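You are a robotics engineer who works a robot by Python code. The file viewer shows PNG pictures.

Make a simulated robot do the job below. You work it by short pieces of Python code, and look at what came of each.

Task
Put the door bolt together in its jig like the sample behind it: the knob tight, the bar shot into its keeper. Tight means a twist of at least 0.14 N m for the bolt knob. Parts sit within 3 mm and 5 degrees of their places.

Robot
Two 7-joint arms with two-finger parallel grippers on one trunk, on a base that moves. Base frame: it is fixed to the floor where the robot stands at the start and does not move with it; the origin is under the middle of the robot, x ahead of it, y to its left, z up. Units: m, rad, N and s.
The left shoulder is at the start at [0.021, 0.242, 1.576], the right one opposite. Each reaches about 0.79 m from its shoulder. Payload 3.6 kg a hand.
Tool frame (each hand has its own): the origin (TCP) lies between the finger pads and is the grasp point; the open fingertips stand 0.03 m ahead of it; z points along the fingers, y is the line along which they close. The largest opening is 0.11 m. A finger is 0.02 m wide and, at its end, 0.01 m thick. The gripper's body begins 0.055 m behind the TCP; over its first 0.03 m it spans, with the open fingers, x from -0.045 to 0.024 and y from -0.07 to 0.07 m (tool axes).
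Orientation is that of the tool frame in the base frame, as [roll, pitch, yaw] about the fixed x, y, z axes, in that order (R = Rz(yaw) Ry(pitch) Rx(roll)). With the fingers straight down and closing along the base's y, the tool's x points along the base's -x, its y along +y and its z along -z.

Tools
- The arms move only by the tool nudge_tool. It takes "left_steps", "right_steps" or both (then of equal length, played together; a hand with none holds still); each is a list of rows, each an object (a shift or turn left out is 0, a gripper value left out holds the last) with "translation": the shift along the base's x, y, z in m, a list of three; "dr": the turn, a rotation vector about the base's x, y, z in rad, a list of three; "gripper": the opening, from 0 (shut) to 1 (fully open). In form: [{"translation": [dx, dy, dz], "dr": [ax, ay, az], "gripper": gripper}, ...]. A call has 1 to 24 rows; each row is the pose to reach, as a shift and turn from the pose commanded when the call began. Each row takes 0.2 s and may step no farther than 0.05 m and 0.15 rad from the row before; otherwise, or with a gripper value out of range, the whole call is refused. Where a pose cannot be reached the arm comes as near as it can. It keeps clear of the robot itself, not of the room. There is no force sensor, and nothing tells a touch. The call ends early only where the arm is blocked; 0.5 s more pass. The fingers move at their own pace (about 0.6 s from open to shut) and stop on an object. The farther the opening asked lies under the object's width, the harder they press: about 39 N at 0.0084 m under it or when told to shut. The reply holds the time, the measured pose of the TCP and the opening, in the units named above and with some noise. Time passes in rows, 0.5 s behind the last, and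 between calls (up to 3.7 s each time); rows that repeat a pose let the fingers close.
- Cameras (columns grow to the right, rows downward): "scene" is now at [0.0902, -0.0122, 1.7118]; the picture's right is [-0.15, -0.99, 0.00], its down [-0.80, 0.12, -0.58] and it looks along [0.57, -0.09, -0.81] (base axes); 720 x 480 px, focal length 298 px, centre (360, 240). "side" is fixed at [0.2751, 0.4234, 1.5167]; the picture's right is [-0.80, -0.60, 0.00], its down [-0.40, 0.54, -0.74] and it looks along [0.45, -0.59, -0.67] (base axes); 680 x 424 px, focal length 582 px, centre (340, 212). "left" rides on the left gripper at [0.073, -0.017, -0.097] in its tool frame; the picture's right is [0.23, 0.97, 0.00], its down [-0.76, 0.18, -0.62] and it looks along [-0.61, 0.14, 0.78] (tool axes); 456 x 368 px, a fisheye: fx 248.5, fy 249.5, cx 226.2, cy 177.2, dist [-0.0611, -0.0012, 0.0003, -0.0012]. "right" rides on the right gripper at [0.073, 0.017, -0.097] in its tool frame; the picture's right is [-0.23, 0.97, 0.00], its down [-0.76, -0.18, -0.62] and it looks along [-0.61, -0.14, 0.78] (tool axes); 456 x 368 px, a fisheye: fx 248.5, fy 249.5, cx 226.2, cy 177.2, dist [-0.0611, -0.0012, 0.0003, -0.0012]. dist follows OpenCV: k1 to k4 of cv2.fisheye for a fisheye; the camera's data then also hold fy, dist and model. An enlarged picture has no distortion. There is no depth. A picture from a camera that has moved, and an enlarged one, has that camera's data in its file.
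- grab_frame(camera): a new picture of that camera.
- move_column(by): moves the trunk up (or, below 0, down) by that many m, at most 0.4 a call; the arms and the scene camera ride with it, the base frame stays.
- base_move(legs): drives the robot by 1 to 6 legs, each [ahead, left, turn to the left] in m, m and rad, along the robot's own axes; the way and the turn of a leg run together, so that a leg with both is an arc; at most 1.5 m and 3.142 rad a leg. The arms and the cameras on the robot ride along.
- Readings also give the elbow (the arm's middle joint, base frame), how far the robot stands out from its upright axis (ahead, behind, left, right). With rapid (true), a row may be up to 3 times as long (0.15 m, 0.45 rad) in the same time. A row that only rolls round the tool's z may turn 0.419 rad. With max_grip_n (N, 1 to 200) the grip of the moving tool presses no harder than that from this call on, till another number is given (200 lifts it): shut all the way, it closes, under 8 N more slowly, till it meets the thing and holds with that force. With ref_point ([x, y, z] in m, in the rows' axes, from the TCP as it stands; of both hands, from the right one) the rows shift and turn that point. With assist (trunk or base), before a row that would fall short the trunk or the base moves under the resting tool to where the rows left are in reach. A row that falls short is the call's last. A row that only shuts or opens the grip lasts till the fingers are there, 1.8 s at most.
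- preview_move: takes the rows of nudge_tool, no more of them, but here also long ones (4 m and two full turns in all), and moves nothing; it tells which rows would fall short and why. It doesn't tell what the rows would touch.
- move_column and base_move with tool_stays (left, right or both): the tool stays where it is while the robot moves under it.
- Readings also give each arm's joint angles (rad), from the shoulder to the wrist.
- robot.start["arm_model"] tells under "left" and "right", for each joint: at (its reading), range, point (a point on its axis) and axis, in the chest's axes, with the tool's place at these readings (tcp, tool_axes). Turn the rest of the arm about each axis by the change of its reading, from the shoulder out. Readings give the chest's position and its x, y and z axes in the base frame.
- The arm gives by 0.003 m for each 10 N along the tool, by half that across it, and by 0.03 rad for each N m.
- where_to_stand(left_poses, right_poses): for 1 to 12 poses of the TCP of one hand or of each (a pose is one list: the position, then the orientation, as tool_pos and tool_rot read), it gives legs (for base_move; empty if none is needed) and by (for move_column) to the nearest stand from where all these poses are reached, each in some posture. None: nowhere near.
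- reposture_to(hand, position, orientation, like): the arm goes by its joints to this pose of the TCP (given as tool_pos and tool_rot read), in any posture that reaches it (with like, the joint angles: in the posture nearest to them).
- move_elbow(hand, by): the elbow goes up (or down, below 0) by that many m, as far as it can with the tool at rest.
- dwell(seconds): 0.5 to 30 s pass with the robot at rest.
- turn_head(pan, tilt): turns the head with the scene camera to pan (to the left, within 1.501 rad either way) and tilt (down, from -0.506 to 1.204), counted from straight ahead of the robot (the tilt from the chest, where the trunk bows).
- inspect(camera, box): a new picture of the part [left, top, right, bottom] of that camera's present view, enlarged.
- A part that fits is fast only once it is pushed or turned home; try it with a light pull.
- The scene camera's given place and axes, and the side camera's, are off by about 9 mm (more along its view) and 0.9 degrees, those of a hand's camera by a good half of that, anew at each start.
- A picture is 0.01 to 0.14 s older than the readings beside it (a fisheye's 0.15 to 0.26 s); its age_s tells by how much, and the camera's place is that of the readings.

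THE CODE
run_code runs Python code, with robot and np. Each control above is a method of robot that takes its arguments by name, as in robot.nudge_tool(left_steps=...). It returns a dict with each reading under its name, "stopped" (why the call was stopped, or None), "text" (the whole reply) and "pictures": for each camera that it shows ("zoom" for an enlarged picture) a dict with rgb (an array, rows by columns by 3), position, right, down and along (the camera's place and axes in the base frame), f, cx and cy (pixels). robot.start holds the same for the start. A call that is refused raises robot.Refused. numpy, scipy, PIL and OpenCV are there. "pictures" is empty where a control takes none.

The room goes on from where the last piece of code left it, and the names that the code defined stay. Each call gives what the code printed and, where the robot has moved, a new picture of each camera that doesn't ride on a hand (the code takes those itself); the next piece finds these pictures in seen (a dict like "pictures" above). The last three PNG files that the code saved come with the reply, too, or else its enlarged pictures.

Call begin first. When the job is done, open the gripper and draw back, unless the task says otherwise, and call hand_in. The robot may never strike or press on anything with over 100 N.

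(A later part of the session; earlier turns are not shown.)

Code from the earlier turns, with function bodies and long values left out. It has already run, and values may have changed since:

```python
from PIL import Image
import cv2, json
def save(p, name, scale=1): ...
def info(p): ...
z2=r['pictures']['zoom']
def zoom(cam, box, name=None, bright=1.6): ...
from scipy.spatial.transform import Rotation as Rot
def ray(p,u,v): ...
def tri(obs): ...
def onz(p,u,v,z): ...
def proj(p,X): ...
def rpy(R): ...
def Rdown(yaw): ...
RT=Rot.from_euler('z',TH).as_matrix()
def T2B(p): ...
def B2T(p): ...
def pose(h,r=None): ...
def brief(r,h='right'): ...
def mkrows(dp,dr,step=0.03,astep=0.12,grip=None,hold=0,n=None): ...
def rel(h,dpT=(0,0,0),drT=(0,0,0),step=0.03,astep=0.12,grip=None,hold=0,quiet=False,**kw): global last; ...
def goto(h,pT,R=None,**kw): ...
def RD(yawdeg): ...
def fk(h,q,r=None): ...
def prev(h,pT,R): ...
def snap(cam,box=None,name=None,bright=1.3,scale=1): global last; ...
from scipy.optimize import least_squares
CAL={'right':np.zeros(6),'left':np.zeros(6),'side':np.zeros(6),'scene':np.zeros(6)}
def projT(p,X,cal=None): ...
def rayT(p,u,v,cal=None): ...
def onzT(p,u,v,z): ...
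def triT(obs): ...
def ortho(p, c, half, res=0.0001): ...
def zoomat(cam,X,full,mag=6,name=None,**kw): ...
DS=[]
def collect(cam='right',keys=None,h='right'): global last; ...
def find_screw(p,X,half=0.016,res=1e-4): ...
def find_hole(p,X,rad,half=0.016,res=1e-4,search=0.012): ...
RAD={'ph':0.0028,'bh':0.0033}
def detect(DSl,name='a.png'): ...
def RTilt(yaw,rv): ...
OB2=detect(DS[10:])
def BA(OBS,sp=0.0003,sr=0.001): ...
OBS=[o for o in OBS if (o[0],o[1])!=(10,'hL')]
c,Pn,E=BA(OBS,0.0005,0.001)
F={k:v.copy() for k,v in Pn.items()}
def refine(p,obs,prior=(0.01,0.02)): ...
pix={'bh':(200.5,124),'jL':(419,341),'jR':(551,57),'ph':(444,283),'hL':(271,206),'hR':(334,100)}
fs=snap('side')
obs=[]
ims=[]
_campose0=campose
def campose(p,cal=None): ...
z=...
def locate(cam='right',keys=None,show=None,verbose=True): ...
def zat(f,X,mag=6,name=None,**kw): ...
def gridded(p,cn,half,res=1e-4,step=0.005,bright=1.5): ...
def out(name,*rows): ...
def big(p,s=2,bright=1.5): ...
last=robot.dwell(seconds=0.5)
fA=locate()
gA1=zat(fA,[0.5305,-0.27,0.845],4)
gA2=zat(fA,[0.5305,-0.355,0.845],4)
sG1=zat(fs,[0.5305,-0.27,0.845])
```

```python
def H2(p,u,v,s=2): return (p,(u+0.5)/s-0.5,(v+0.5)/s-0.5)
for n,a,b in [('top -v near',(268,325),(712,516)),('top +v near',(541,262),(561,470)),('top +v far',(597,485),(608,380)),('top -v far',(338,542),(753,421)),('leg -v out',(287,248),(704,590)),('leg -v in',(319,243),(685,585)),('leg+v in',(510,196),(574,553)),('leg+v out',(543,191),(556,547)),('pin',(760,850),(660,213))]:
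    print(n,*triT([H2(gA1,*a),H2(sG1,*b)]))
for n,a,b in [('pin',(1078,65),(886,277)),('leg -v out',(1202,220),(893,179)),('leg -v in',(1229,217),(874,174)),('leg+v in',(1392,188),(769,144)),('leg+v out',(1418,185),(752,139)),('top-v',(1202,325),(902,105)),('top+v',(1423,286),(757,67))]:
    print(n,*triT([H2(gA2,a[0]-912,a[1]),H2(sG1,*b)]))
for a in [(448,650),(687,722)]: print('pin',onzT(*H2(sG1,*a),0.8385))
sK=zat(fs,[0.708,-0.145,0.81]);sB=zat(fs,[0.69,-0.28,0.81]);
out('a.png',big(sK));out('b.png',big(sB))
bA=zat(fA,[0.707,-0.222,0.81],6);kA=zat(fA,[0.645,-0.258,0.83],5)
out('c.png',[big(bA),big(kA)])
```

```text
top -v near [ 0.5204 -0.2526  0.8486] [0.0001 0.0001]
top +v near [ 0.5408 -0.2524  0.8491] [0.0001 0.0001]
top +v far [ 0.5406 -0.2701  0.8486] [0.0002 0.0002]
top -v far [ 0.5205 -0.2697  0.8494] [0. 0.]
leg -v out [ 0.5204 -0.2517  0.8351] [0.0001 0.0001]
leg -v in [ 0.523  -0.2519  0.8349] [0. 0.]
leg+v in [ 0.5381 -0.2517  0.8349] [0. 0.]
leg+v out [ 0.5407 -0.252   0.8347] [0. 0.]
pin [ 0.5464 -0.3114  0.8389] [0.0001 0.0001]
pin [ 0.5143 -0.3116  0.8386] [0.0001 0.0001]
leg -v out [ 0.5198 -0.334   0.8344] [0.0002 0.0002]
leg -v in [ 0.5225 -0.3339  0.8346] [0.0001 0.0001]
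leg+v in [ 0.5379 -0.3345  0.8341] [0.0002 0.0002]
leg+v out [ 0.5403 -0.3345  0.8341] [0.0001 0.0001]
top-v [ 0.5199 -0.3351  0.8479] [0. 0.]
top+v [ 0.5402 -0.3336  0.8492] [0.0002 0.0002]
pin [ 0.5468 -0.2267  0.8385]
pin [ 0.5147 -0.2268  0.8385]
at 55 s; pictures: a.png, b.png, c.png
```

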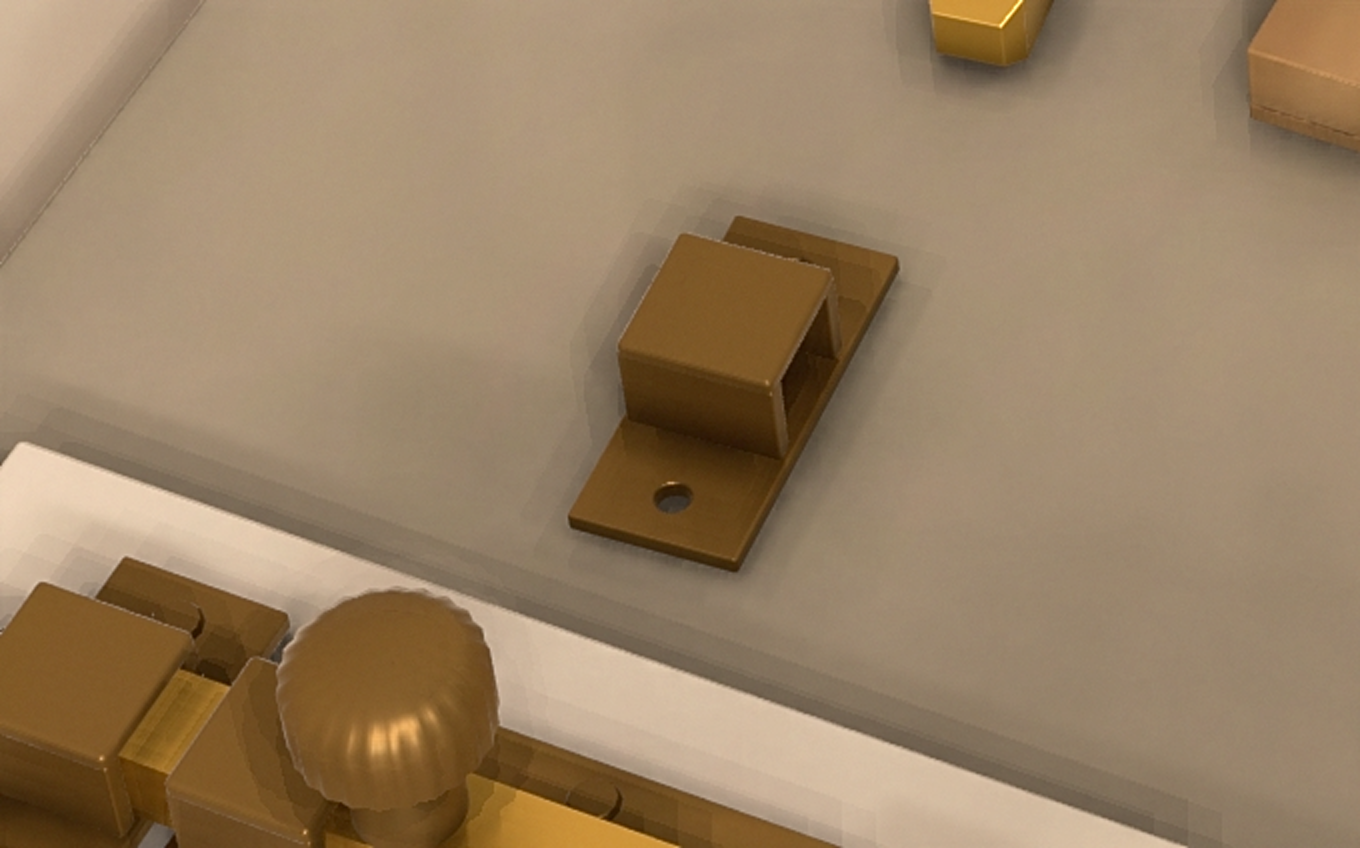

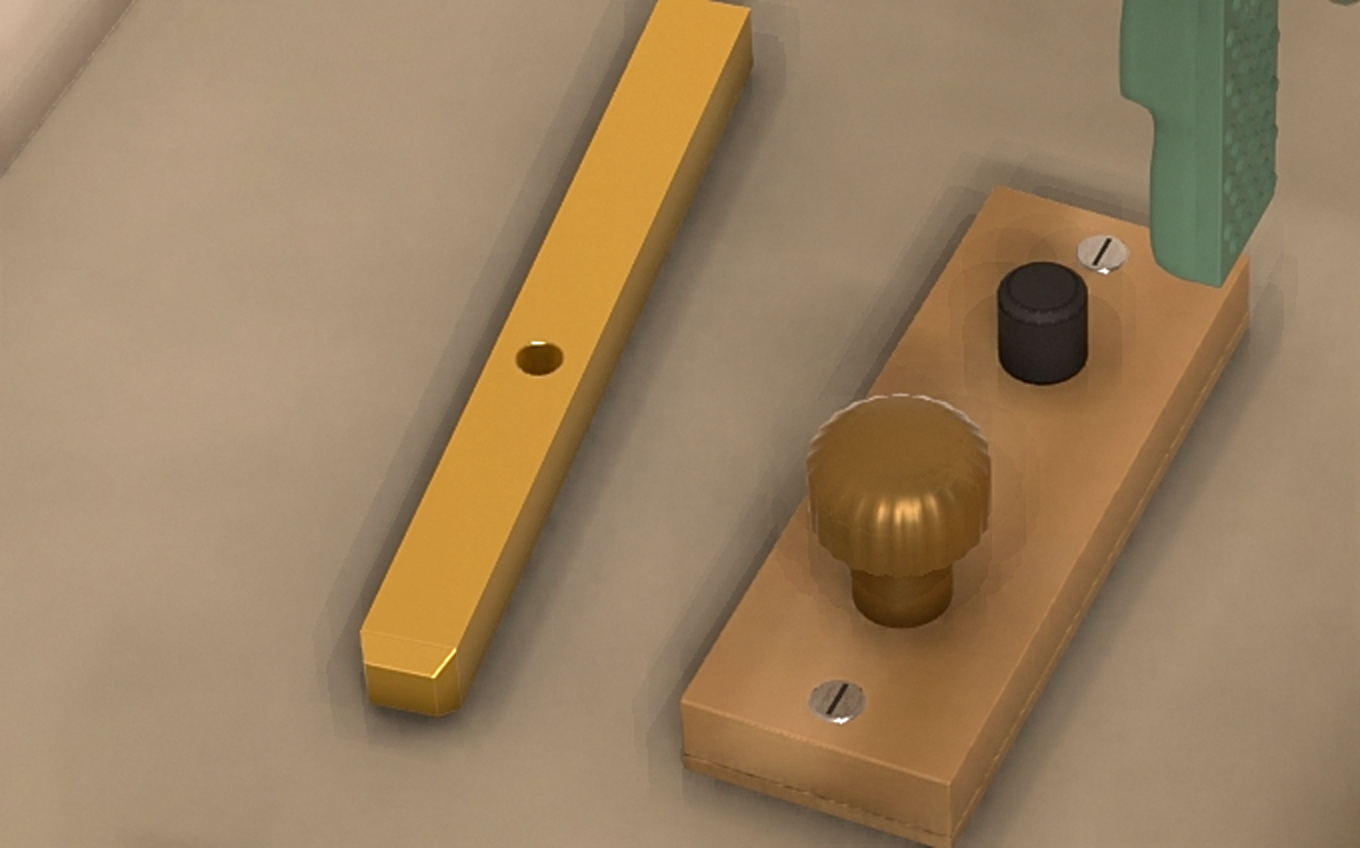

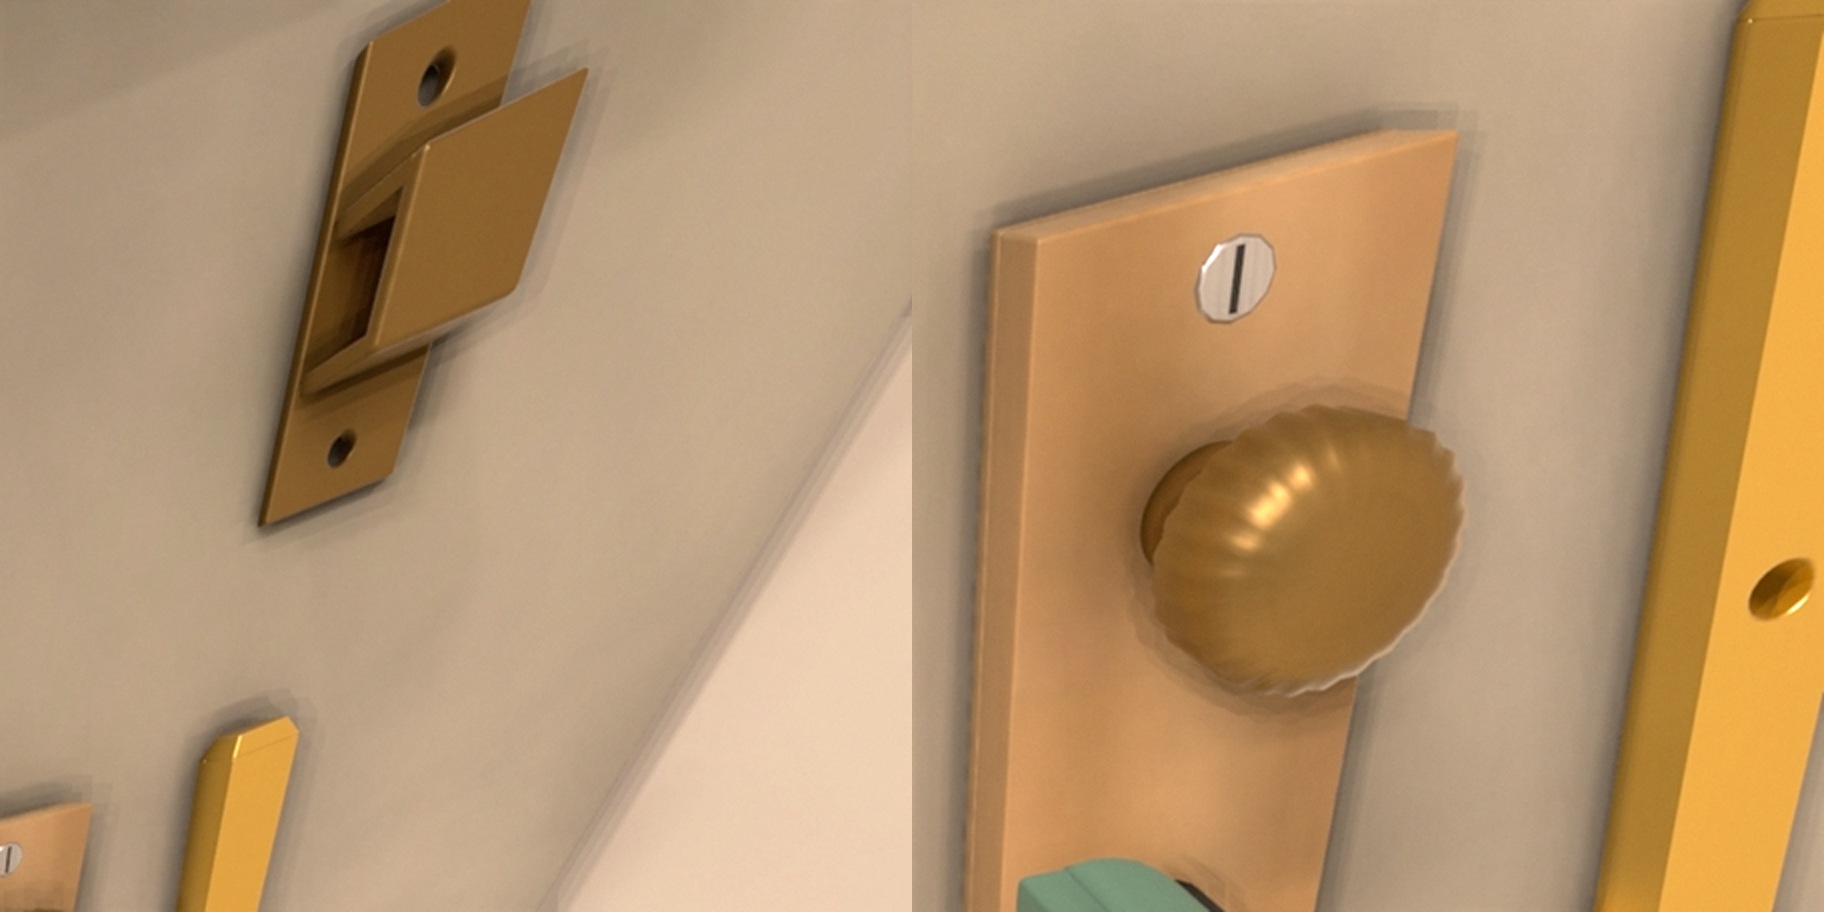

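```python
for n,a,b in [('nose top -v (chamfer start)',(456,648),(234,757)),('nose top +v',(361,631),(298,733)),('nose bottom -v',(461,708),(201,762)),('tip top -v',(435,676),(242,734)),('tip top +v',(365,663),(288,716))]:
    print(n,*triT([H2(sB,*a),H2(bA,*b)]))
for n,a,b in [('k top -v+w',(774,386),(428,147)),('k top +v+w',(618,348),(587,68)),('k top +v-w',(683,233),(516,291)),('k top -v-w',(832,269),(385,348)),('hole1',(673,497),(437,76)),('fl -v+w top',(740,561),(369,43)),('fl -v+w bot',(738,570),(358,52)),('fl-v-w',(898,257),(267,524)),('fl+v-w',(736,216),(393,474))]:
    print(n,*triT([H2(sK,*a),H2(bA,*b)]))
sB2=zat(fs,[0.715,-0.30,0.81],4.5)
out('a.png',gridded(sB2,[0.712,-0.29,0.8126],(0.022,0.082)))
out('b.png',[gridded(sK,[0.708,-0.16,0.8035],(0.03,0.04)),gridded(bA,[0.708,-0.16,0.8035],(0.03,0.04))])
def vortho(p,c,axis,half,res=1e-4,step=0.005,bright=1.5):
    # vertical plane through c, facing the camera (axis=None) or along given horizontal axis
    o,R=campose(p);c=np.array(c,float)
    if axis is None:
        d=c-o;axis=np.array([d[1],-d[0],0.])
    axis=np.array(axis,float)/np.linalg.norm(axis)
    hz,ha=half;nz,na=int(round(hz/res)),int(round(ha/res))
    jj,ii=np.meshgrid(np.arange(-na,na+1),np.arange(-nz,nz+1))
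    X=c+jj[...,None]*res*axis-ii[...,None]*res*np.array([0,0,1.])
    uv=projT(p,X.reshape(-1,3)).reshape(ii.shape+(2,)).astype(np.float32)
    im=cv2.remap(np.ascontiguousarray(p['rgb']),uv[...,0],uv[...,1],cv2.INTER_CUBIC)
    im=np.clip(255*(im/255.*bright)**0.85,0,255).astype(np.uint8).copy();ov=im.copy()
    for z in np.arange(np.ceil((c[2]-hz)/step),(c[2]+hz)/step)*step:
        i=int(round(nz-(z-c[2])/res));cv2.line(ov,(0,i),(2*na,i),(0,255,255),1)
        for m in(im,ov):cv2.putText(m,f'{z*1e3:.0f}',(2,i-2),0,0.4,(255,255,255),1)
    for a in np.arange(np.ceil(-ha/step),ha/step)*step:
        j=int(round(na+a/res));cv2.line(ov,(j,0),(j,2*nz),(0,255,255),1)
        for m in(im,ov):cv2.putText(m,f'{a*1e3:.0f}',(j+2,12),0,0.4,(255,255,255),1)
    return cv2.addWeighted(im,0.75,ov,0.25,0)
out('c.png',gridded(sB,[0.645,-0.283,0.815],(0.03,0.06)))
```

```text
nose top -v (chamfer start) [ 0.6982 -0.226   0.8136] [0.0001 0.0001]
nose top +v [ 0.7121 -0.2246  0.8129] [0.0001 0.0001]
nose bottom -v [ 0.6988 -0.2266  0.8011] [0.0003 0.0003]
tip top -v [ 0.6996 -0.2218  0.8119] [0.0001 0.0001]
tip top +v [ 0.7097 -0.2207  0.8113] [0.0001 0.0001]
k top -v+w [ 0.6961 -0.1487  0.8193] [0.0006 0.0006]
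k top +v+w [ 0.7175 -0.1469  0.8188] [0.0002 0.0002]
k top +v-w [ 0.7189 -0.1672  0.8192] [0.0003 0.0003]
k top -v-w [ 0.6981 -0.1687  0.8202] [0.0009 0.0009]
hole1 [ 0.7061 -0.1377  0.8043] [0.0001 0.0001]
fl -v+w top [ 0.6935 -0.132   0.8041] [0.0003 0.0003]
fl -v+w bot [ 0.6937 -0.1317  0.8022] [0. 0.]
fl-v-w [ 0.6978 -0.1855  0.8038] [0.0002 0.0002]
fl+v-w [ 0.7213 -0.1838  0.8036] [0.0002 0.0002]
at 55 s; pictures: a.png, b.png, c.png
```

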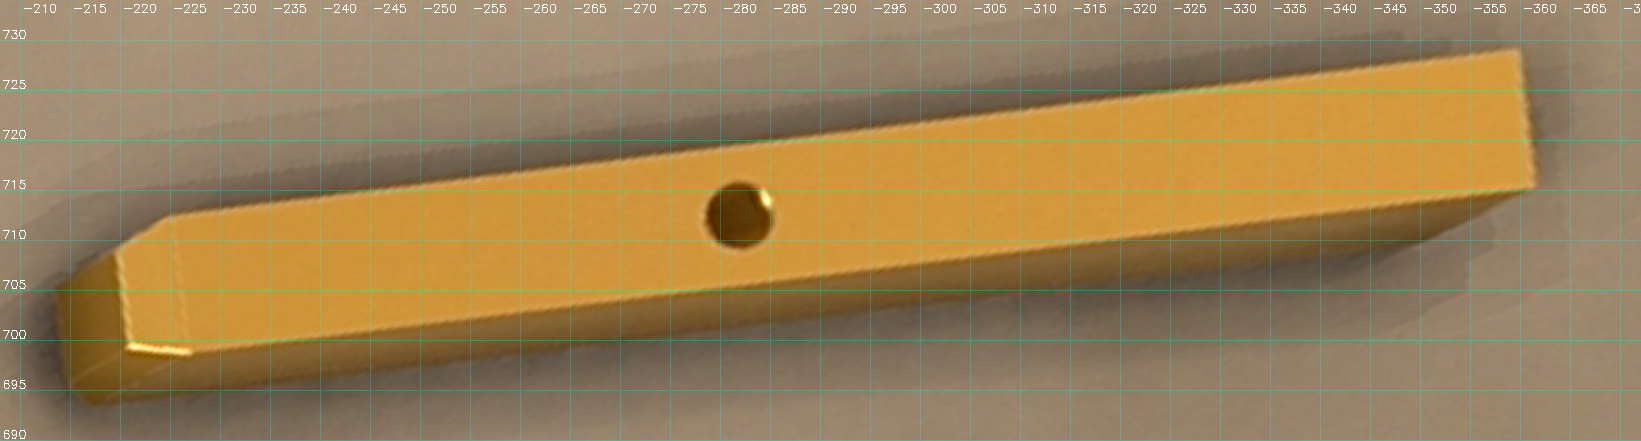

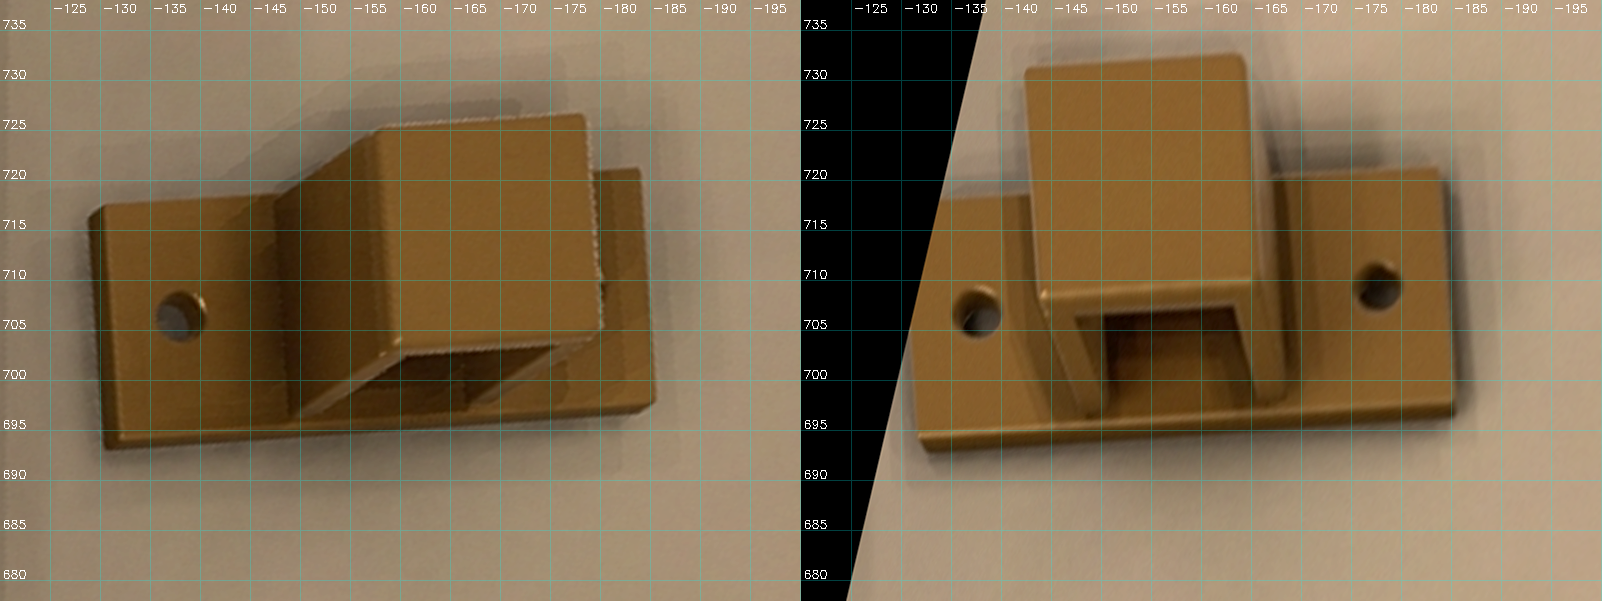

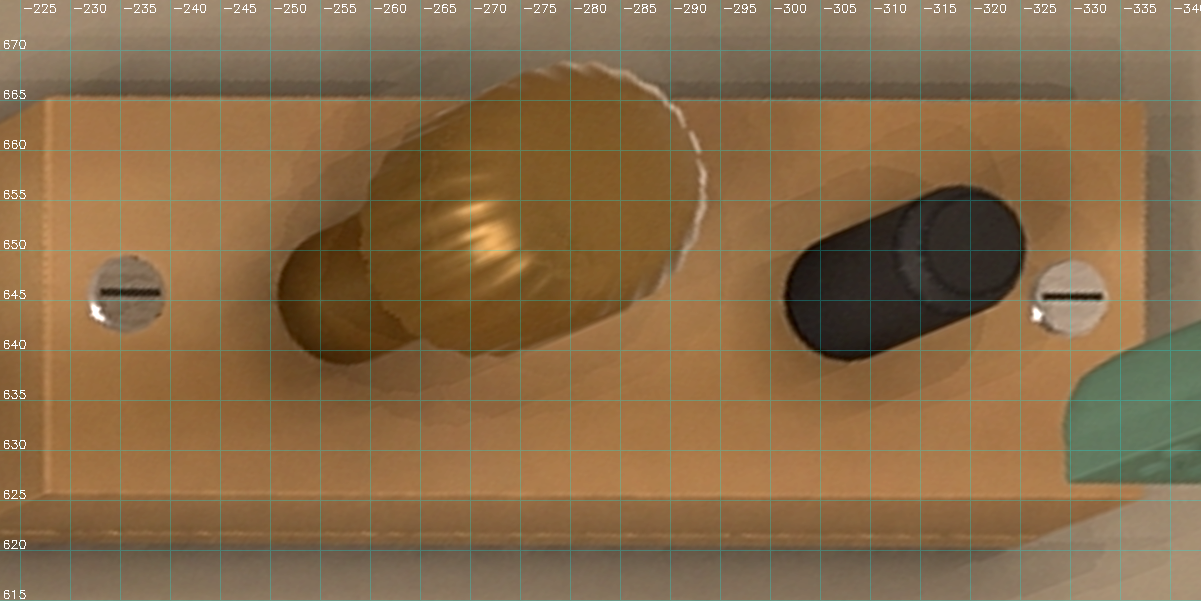

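```python
RC={'right':np.array([[-0.23,0.97,0],[-0.76,-0.18,-0.62],[-0.61,-0.14,0.78]]).T}
# nominal mount from readings
Ms=[]
for d in DS:
    p,R=pose('right',d['read']);o,Rc=_campose0(d['full'],np.zeros(6));p=B2T(p);R=RT.T@R
    Ms.append(np.r_[R.T@(o-p),Rot.from_matrix(R.T@Rc).as_rotvec()])
Ms=np.array(Ms);print(Ms.mean(0),Ms.std(0))
M0=Ms.mean(0);Rm0=Rot.from_rotvec(M0[3:]).as_matrix()
MO=M0[:3]+Rm0@CAL['right'][:3];MR=Rm0@Rot.from_rotvec(CAL['right'][3:]).as_matrix()
def toolpose(f):
    o,Rc=campose(f);R=Rc@MR.T;return o-R@MO,R
def yawof(R): return np.degrees(np.arctan2(-R[0,1],R[1,1]))
pv,Rv=toolpose(fA);print('true mount',MO,'vision pose',pv,yawof(Rv),Rv[:,2])
def draw(p,P,s=2,bright=1.5,lines=None,im=None,col=(255,0,0)):
    if im is None: im=big(p,s,bright).copy()
    uv=(projT(p,np.array(P))+0.5)*s-0.5
    for u,v in uv: cv2.circle(im,(int(round(u)),int(round(v))),2,col,-1)
    for a,b in (lines or []): cv2.line(im,tuple(np.round(uv[a]).astype(int).tolist()),tuple(np.round(uv[b]).astype(int).tolist()),col,1)
    return im
w=last['right_gripper_width']
def fing(sg,w): return [pv+Rv@np.array([x,sg*w/2,z]) for x,z in[(0.01,0),(0.01,0.03),(-0.01,0.03),(-0.01,0)]]
L3=[(0,1),(1,2),(2,3)]
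a1=zat(fA,fing(1,w)[1],5);a2=zat(fA,fing(-1,w)[1],5)
out('a.png',[draw(a1,fing(1,w),lines=L3),draw(a2,fing(-1,w),lines=L3)])
s1=zat(fs,pv+[0,0,-0.02],5)
out('b.png',draw(s1,fing(-1,w),lines=L3,im=draw(s1,fing(1,w),lines=L3)))
```

```text
[ 0.0734  0.0165 -0.0978 -0.4784 -0.6031  1.7232] [0.001  0.0007 0.0005 0.0019 0.0014 0.0008]
true mount [ 0.0692  0.0104 -0.0904] vision pose [ 0.5453 -0.2709  0.915 ] -90.28119092038652 [-0.0018  0.0044 -1.    ]
at 55 s; pictures: a.png, b.png
```

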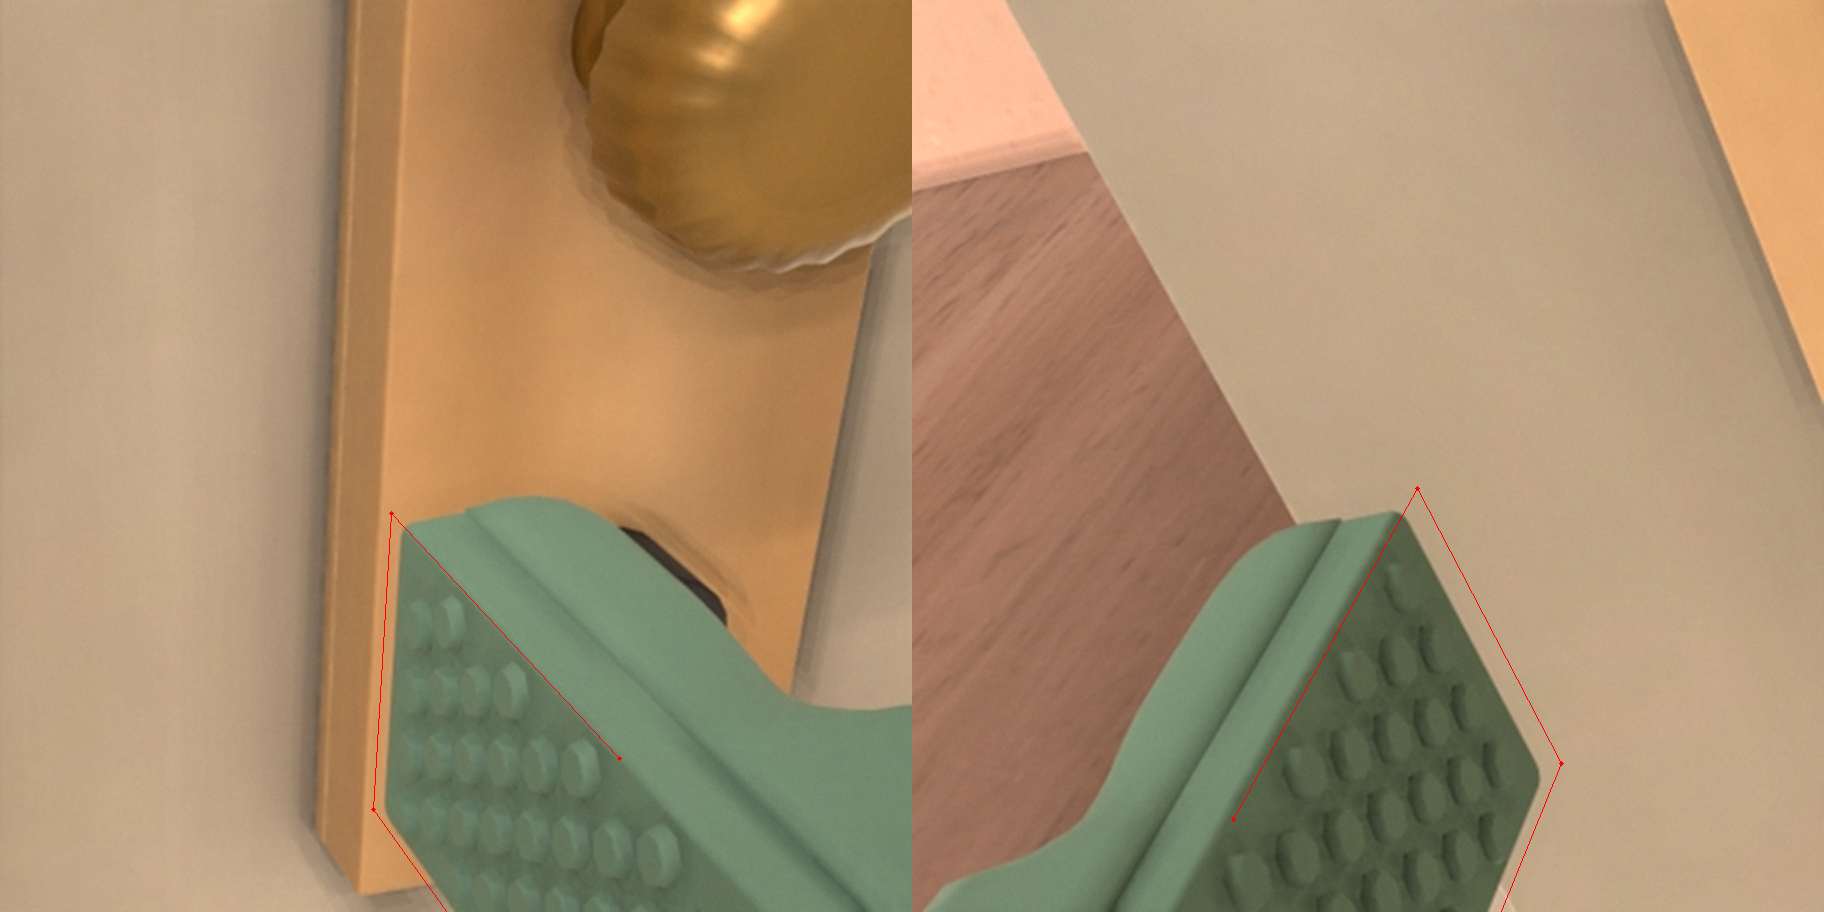

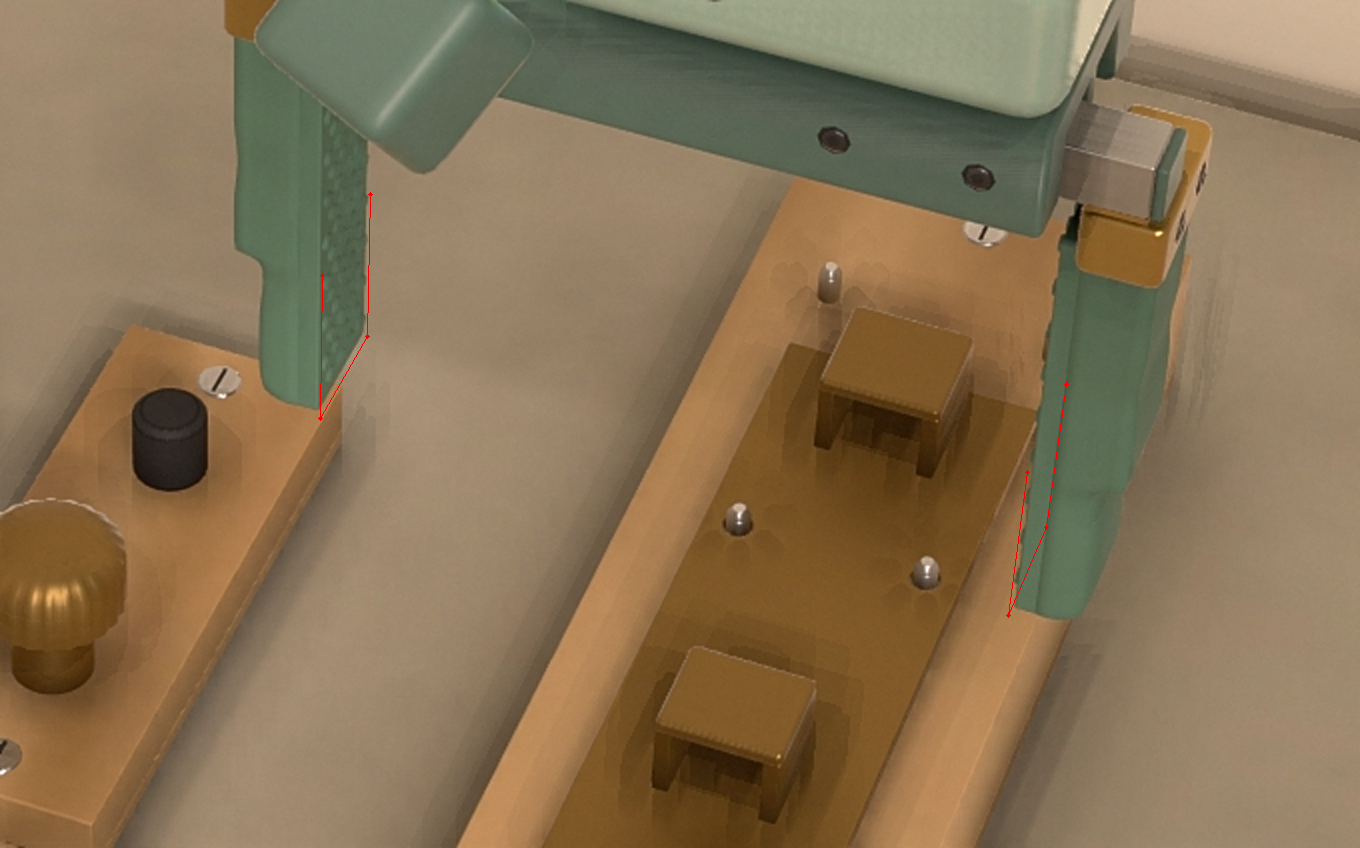

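```python
for n,z,a,b in [('+y +x',a1,(402,526),(320,409)),('+y -x',a1,(385,810),(365,333)),('-y +x',a2,(1400-912,510),(1013,607))]:
    X,e=triT([H2(z,*a),H2(s1,*b)]);print(n,Rv.T@(X-pv),e)
print(last['right_gripper_width'])
s2=zat(fs,[0.5305,-0.37,0.835],6)
for a,b in [((1583-912,487),(830,267))]:
    print('keeper pin +v',*triT([H2(gA2,*a),H2(s1,*b)]))
print('keeper pin -v',onzT(*H2(gA2,1196-912,548),0.8388),onzT(*H2(gA2,1583-912,487),0.8388))
goto('right',[0.60,-0.27,0.98],RD(-90));last=robot.dwell(seconds=0.5)
f=snap('right',None,'a.png',1,2)
```

```text
+y +x [0.01   0.0552 0.0281] [0. 0.]
+y -x [-0.0096  0.0555  0.029 ] [0.0001 0.0001]
-y +x [ 0.0098 -0.0558  0.0282] [0.0001 0.0001]
0.1105
keeper pin +v [ 0.5499 -0.3718  0.8392] [0.0001 0.0001]
keeper pin -v [ 0.51   -0.372   0.8388] [ 0.5499 -0.372   0.8388]
t=55.9 right T=[ 0.6007 -0.2683  0.9829] yaw=-90.16 zaxisT=[-0.0036  0.003  -1.    ] w=0.1105 q=[0.478, -0.187, 0.271, 1.382, 0.511, -2.234, 2.142] elbT=[ 0.3194 -0.2131  1.1406] stopped=None
at 56 s; pictures: scene, side, a.png
```

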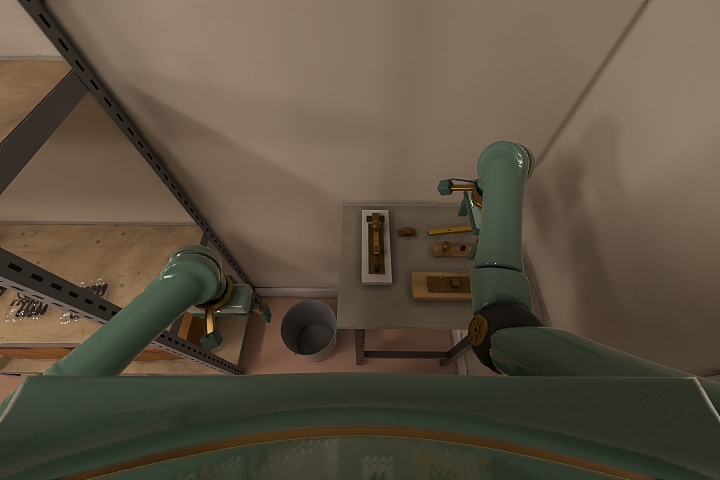

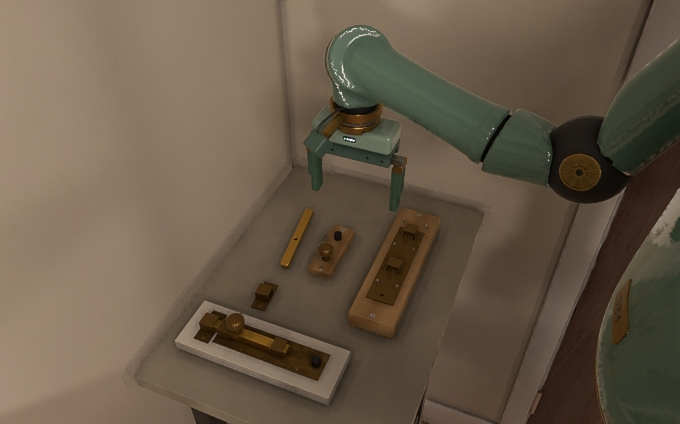

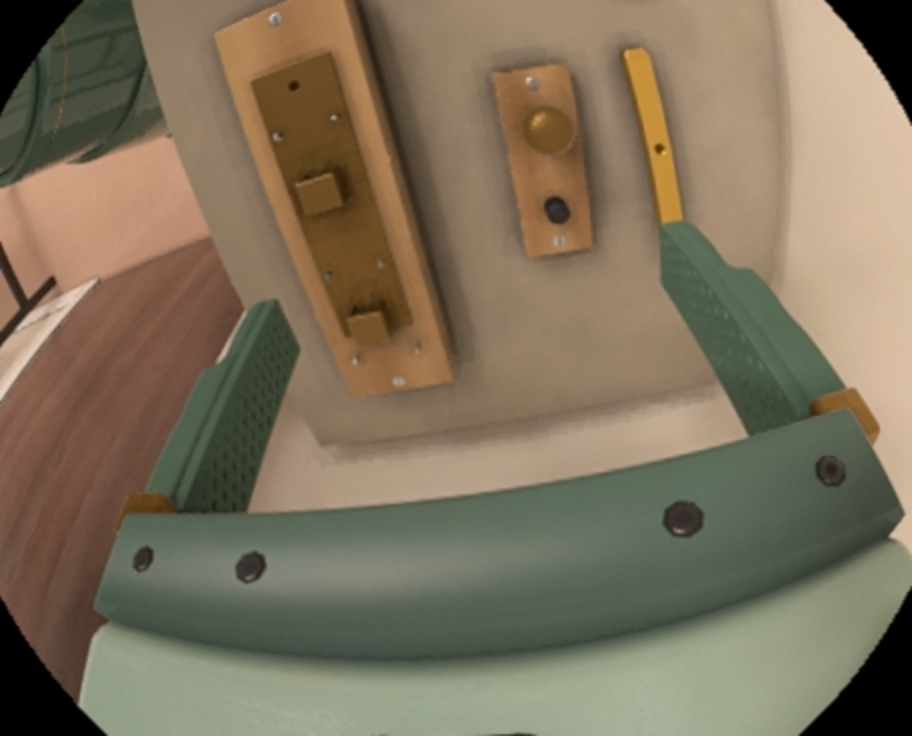

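```python
goto('left',[0.42,0.24,0.93],RTilt(-90,(-30,0,0)));last=robot.dwell(seconds=0.5)
fl=snap('left',None,'a.png',1,2)
print(last['stands out'])
```

```text
t=59.6 left T=[0.4195 0.2406 0.9303] yaw=-90.14 zaxisT=[-0.0008 -0.5038 -0.8638] w=0.1099 q=[-0.014, 0.888, -0.534, 1.791, 1.609, -1.255, -0.904] elbT=[0.1748 0.4549 1.1939] stopped=None
[0.54, 0.314, 0.553, 0.307]
at 60 s; pictures: scene, side, a.png
```

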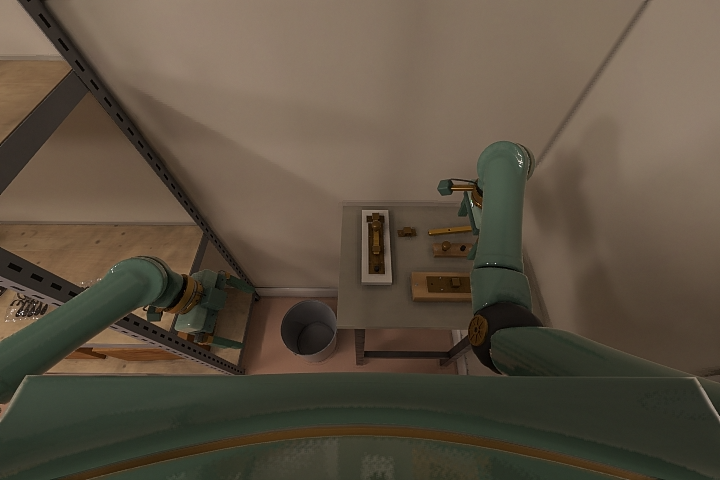

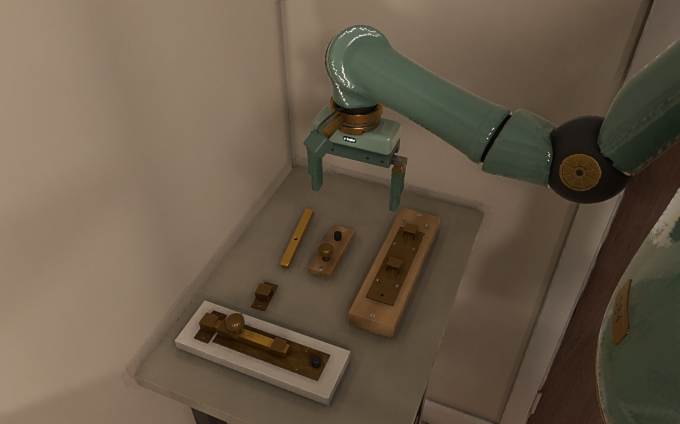

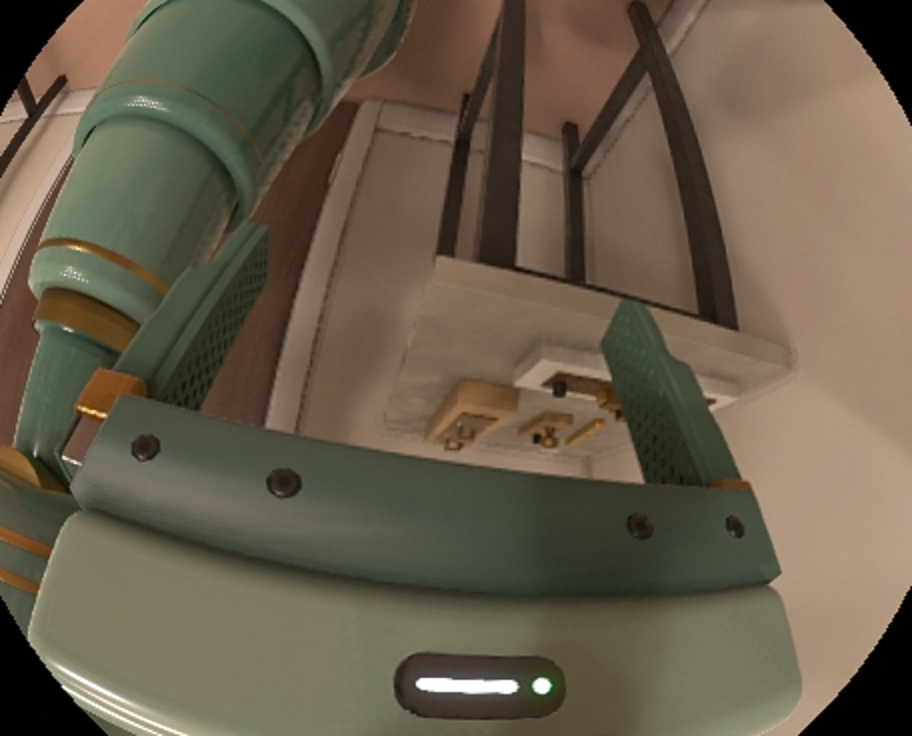

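```python
print('back edge',onzT(fs,200,298,0.8012),onzT(fs,294,166,0.8012),onzT(fs,484,210,0.8012))
goto('left',[0.45,0.21,1.0],RD(0))
last=robot.move_elbow(hand='left',by=-0.03); brief(last,'left')
goto('right',[0.66,-0.28,1.01],RD(-83),grip=0.33)
last=robot.move_column(by=-0.085); brief(last); print(B2T(last['chest position']),last['chest axes'],last['stands out'])
goto('right',[0.70,-0.29,0.98],RD(-83))
print(last['text'])
```

```text
back edge [ 0.8002 -0.117   0.8012] [ 0.8099 -0.477   0.8012] [ 0.4316 -0.4896  0.8012]
t=63.4 left T=[0.4503 0.2115 1.0025] yaw=0.03 zaxisT=[-0.003   0.0026 -1.    ] w=0.1099 q=[0.265, 0.698, -0.681, 2.046, 1.447, -2.15, 1.569] elbT=[0.2439 0.4084 1.1705] stopped=None
t=64.2 left T=[0.4498 0.2116 1.0024] yaw=-0.02 zaxisT=[-0.001   0.0006 -1.    ] w=0.1099 q=[0.131, 0.531, -0.461, 2.049, 1.431, -2.361, 1.524] elbT=[0.2133 0.3672 1.1351] stopped=None
t=65.4 right T=[ 0.6605 -0.2814  1.0096] yaw=-83.06 zaxisT=[-0.0002 -0.003  -1.    ] w=0.0357 q=[0.693, -0.098, 0.237, 1.098, 0.522, -2.157, 2.032] elbT=[ 0.3727 -0.2332  1.1816] stopped=None
t=67.0 right T=[ 0.6599 -0.2819  0.9236] yaw=-83.06 zaxisT=[ 0.0019 -0.0028 -1.    ] w=0.0357 q=[0.81, -0.353, 0.71, 1.175, -0.033, -1.998, 1.663] elbT=[ 0.3911 -0.1714  1.1175] stopped=None
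[ 0.1496 -0.0197  1.321 ] [[0.9674, 0.2474, -0.0539], [-0.2477, 0.9688, 0.0], [0.0522, 0.0134, 0.9985]] [0.588, 0.314, 0.534, 0.315]
t=68.0 right T=[ 0.7009 -0.2887  0.9793] yaw=-83.06 zaxisT=[-0.0002 -0.003  -1.    ] w=0.0357 q=[0.986, -0.284, 0.714, 1.023, -0.009, -2.093, 1.759] elbT=[ 0.4275 -0.1924  1.1557] stopped=None
time_s: 68.0
left_tool_pos: [0.3849, 0.3145, 0.9162]
left_tool_rot: [3.141, 0.0, -2.891]
left_gripper_width: 0.1099
left_joint angles: [0.466, 0.848, -0.949, 2.086, 1.44, -1.936, 1.623]
left_elbow: [0.1581, 0.4949, 1.1214]
right_tool_pos: [0.7505, -0.1063, 0.9793]
right_tool_rot: [-3.141, 0.003, 1.942]
right_gripper_width: 0.0357
right_joint angles: [0.986, -0.284, 0.714, 1.023, -0.009, -2.093, 1.759]
right_elbow: [0.4618, -0.0807, 1.1557]
right joints allow a turn about the tool's z of: [1.396, -5.411]
trunk travel left (down, up): [-0.434, 0.329]
robot x, y, heading: [0.1295, 0.0141, 0.25]
stands out: [0.629, 0.314, 0.534, 0.323]
chest position: [0.1504, 0.0173, 1.3213]
chest axes: [[0.9674, 0.2473, -0.0547], [-0.2477, 0.9688, 0.0001], [0.053, 0.0135, 0.9985]]
head pan, tilt: [0.0, 0.998]
at 68 s; pictures: scene, side
```

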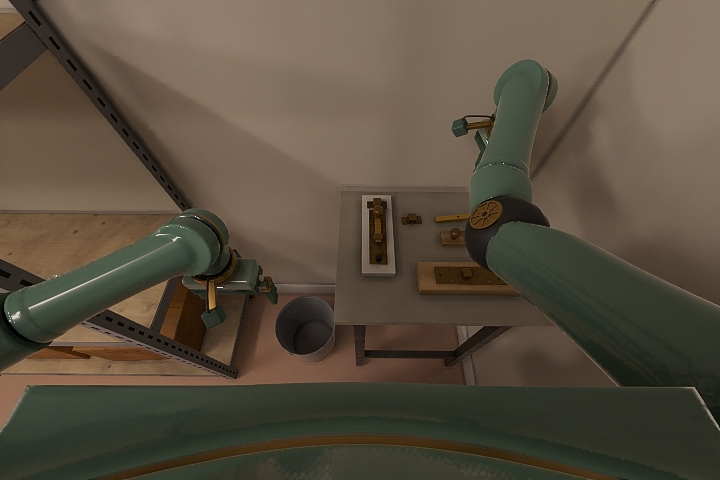

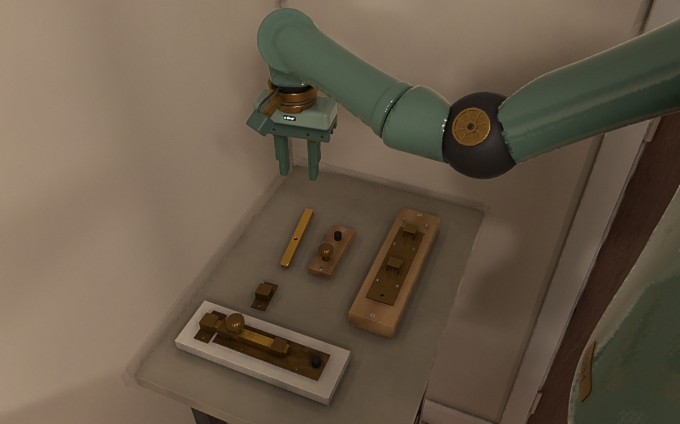

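```python
goto('left',[0.45,0.20,0.86])
last=robot.move_elbow(hand='left',by=-0.06); brief(last,'left')
last=robot.move_column(by=-0.08); brief(last);brief(last,'left'); print(B2T(last['chest position']),last['chest axes'],last['stands out'])
def RDT(yaw): return RT.T@RD(yaw)
def vis(keys=None,verbose=True,**kw):
    f=locate('right',keys,verbose=verbose,**kw);p,R=toolpose(f)
    print('vision',p,'yaw %.2f'%yawof(R),'z',R[:,2]);return f,p,R
def vgoto(pT,RT_,keys=None,settle=True,**kw):
    global last
    f,p,R=vis(keys)
    rel('right',np.array(pT)-p,Rot.from_matrix(RT_@R.T).as_rotvec(),hold=2,**kw)
    return vis(keys)
BG=np.array([0.7134,-0.2913])
goto('right',[*BG,0.87],RD(-82.95),hold=2)
f,p,R=vis(show='b.png')
out('a.png',big(f,2,1.1))
```

```text
t=68.8 left T=[0.4483 0.2024 0.8605] yaw=-0.02 zaxisT=[-0.004   0.0036 -1.    ] w=0.1099 q=[0.394, 0.766, -0.976, 1.936, 1.262, -1.794, 1.499] elbT=[0.2667 0.4204 1.0983] stopped=None
t=69.9 left T=[0.4481 0.2026 0.8602] yaw=0.03 zaxisT=[-0.003  -0.0006 -1.    ] w=0.1099 q=[0.094, 0.506, -0.518, 1.936, 1.175, -2.093, 1.333] elbT=[0.207  0.3585 1.0427] stopped=None
t=71.5 right T=[ 0.7002 -0.289   0.8988] yaw=-83.06 zaxisT=[-0.0005 -0.0011 -1.    ] w=0.0357 q=[1.08, -0.412, 0.951, 1.152, -0.276, -2.005, 1.566] elbT=[ 0.4422 -0.1584  1.0884] stopped=None
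t=71.5 left T=[0.4509 0.201  0.7797] yaw=0.15 zaxisT=[ 0.001   0.0026 -1.    ] w=0.1099 q=[0.22, 0.663, -0.719, 1.99, 1.206, -1.958, 1.45] elbT=[0.2354 0.3978 0.9835] stopped=None
[ 0.1686 -0.0193  1.241 ] [[0.9637, 0.2464, -0.1029], [-0.2477, 0.9688, 0.0], [0.0997, 0.0255, 0.9947]] [0.629, 0.314, 0.495, 0.323]
t=72.4 right T=[ 0.7133 -0.29    0.8708] yaw=-83.06 zaxisT=[-0.0015 -0.0012 -1.    ] w=0.0357 q=[1.051, -0.319, 0.871, 0.986, -0.208, -1.932, 1.627] elbT=[ 0.4433 -0.1843  1.0781] stopped=None
locate ['jR', 'hL', 'hR', 'bh'] [ 0.18 -0.78  0.16 -1.6  -0.61 -1.76] res [ 0.01  0.13  0.19 -0.01 -0.07 -0.05 -0.14 -0.12]
vision [ 0.7141 -0.2907  0.8703] yaw -82.92 z [-0.0042 -0.0018 -1.    ]
at 72 s; pictures: scene, side, b.png, a.png
```

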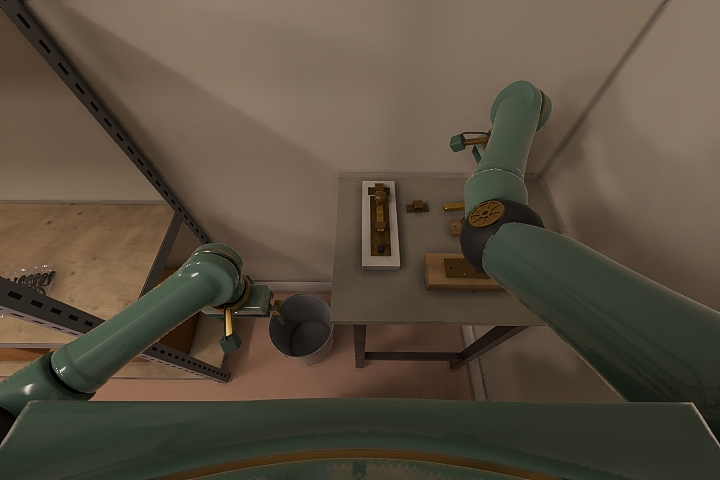

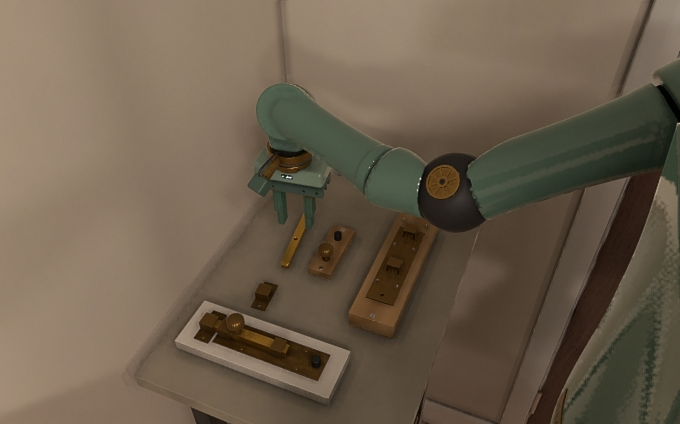

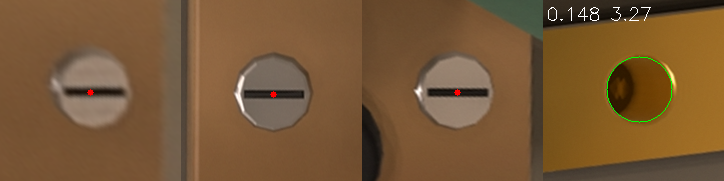

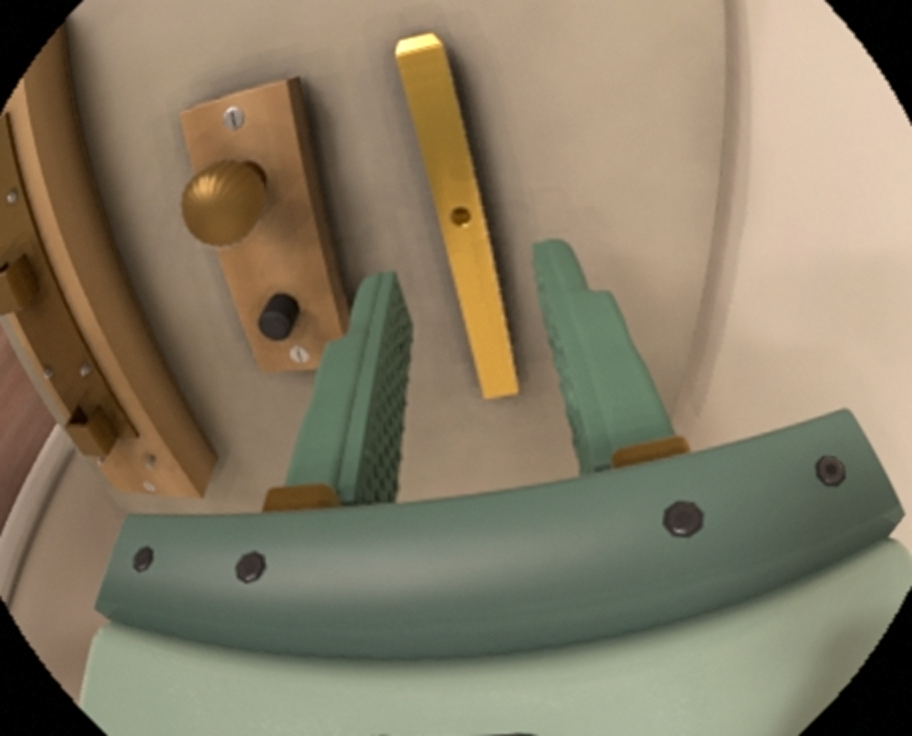

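```python
rel('right',np.array([*BG,0.8325])-p,Rot.from_matrix(RDT(-82.95)@R.T).as_rotvec(),step=0.01,hold=2)
f,p,R=vis(show='b.png')
pv,Rv=p,R;w=last['right_gripper_width']
def fing(p,R,sg,w): return [p+R@np.array([x,sg*w/2,z]) for x,z in[(0.01,0),(0.01,0.0285),(-0.01,0.0285),(-0.01,0)]]
def sidev(X,mag=6,p=None,R=None,w=None):
    s1=zat(fs,X,mag);im=big(s1).copy()
    if p is not None:
        for sg in(1,-1): draw(s1,fing(p,R,sg,w),lines=L3,im=im)
    return s1,im
s1,im=sidev([*BG,0.81],6,p,R,w);out('a.png',im)
out('c.png',big(f,2,1.1))
```

```text
t=73.8 right T=[ 0.7117 -0.2919  0.8314] yaw=-82.42 zaxisT=[ 0.0058 -0.0012 -1.    ] w=0.0357 q=[1.005, -0.271, 0.841, 0.885, -0.206, -1.806, 1.606] elbT=[ 0.4389 -0.199   1.0635] stopped=None
locate ['hL', 'hR', 'bh'] [ 0.53 -0.04 -1.17 -0.84 -0.39  0.53] res [ 0.08 -0.07 -0.07  0.13 -0.   -0.03]
vision [ 0.7133 -0.2919  0.833 ] yaw -82.44 z [ 0.0043 -0.0016 -1.    ]
at 74 s; pictures: scene, side, b.png, a.png, c.png
```

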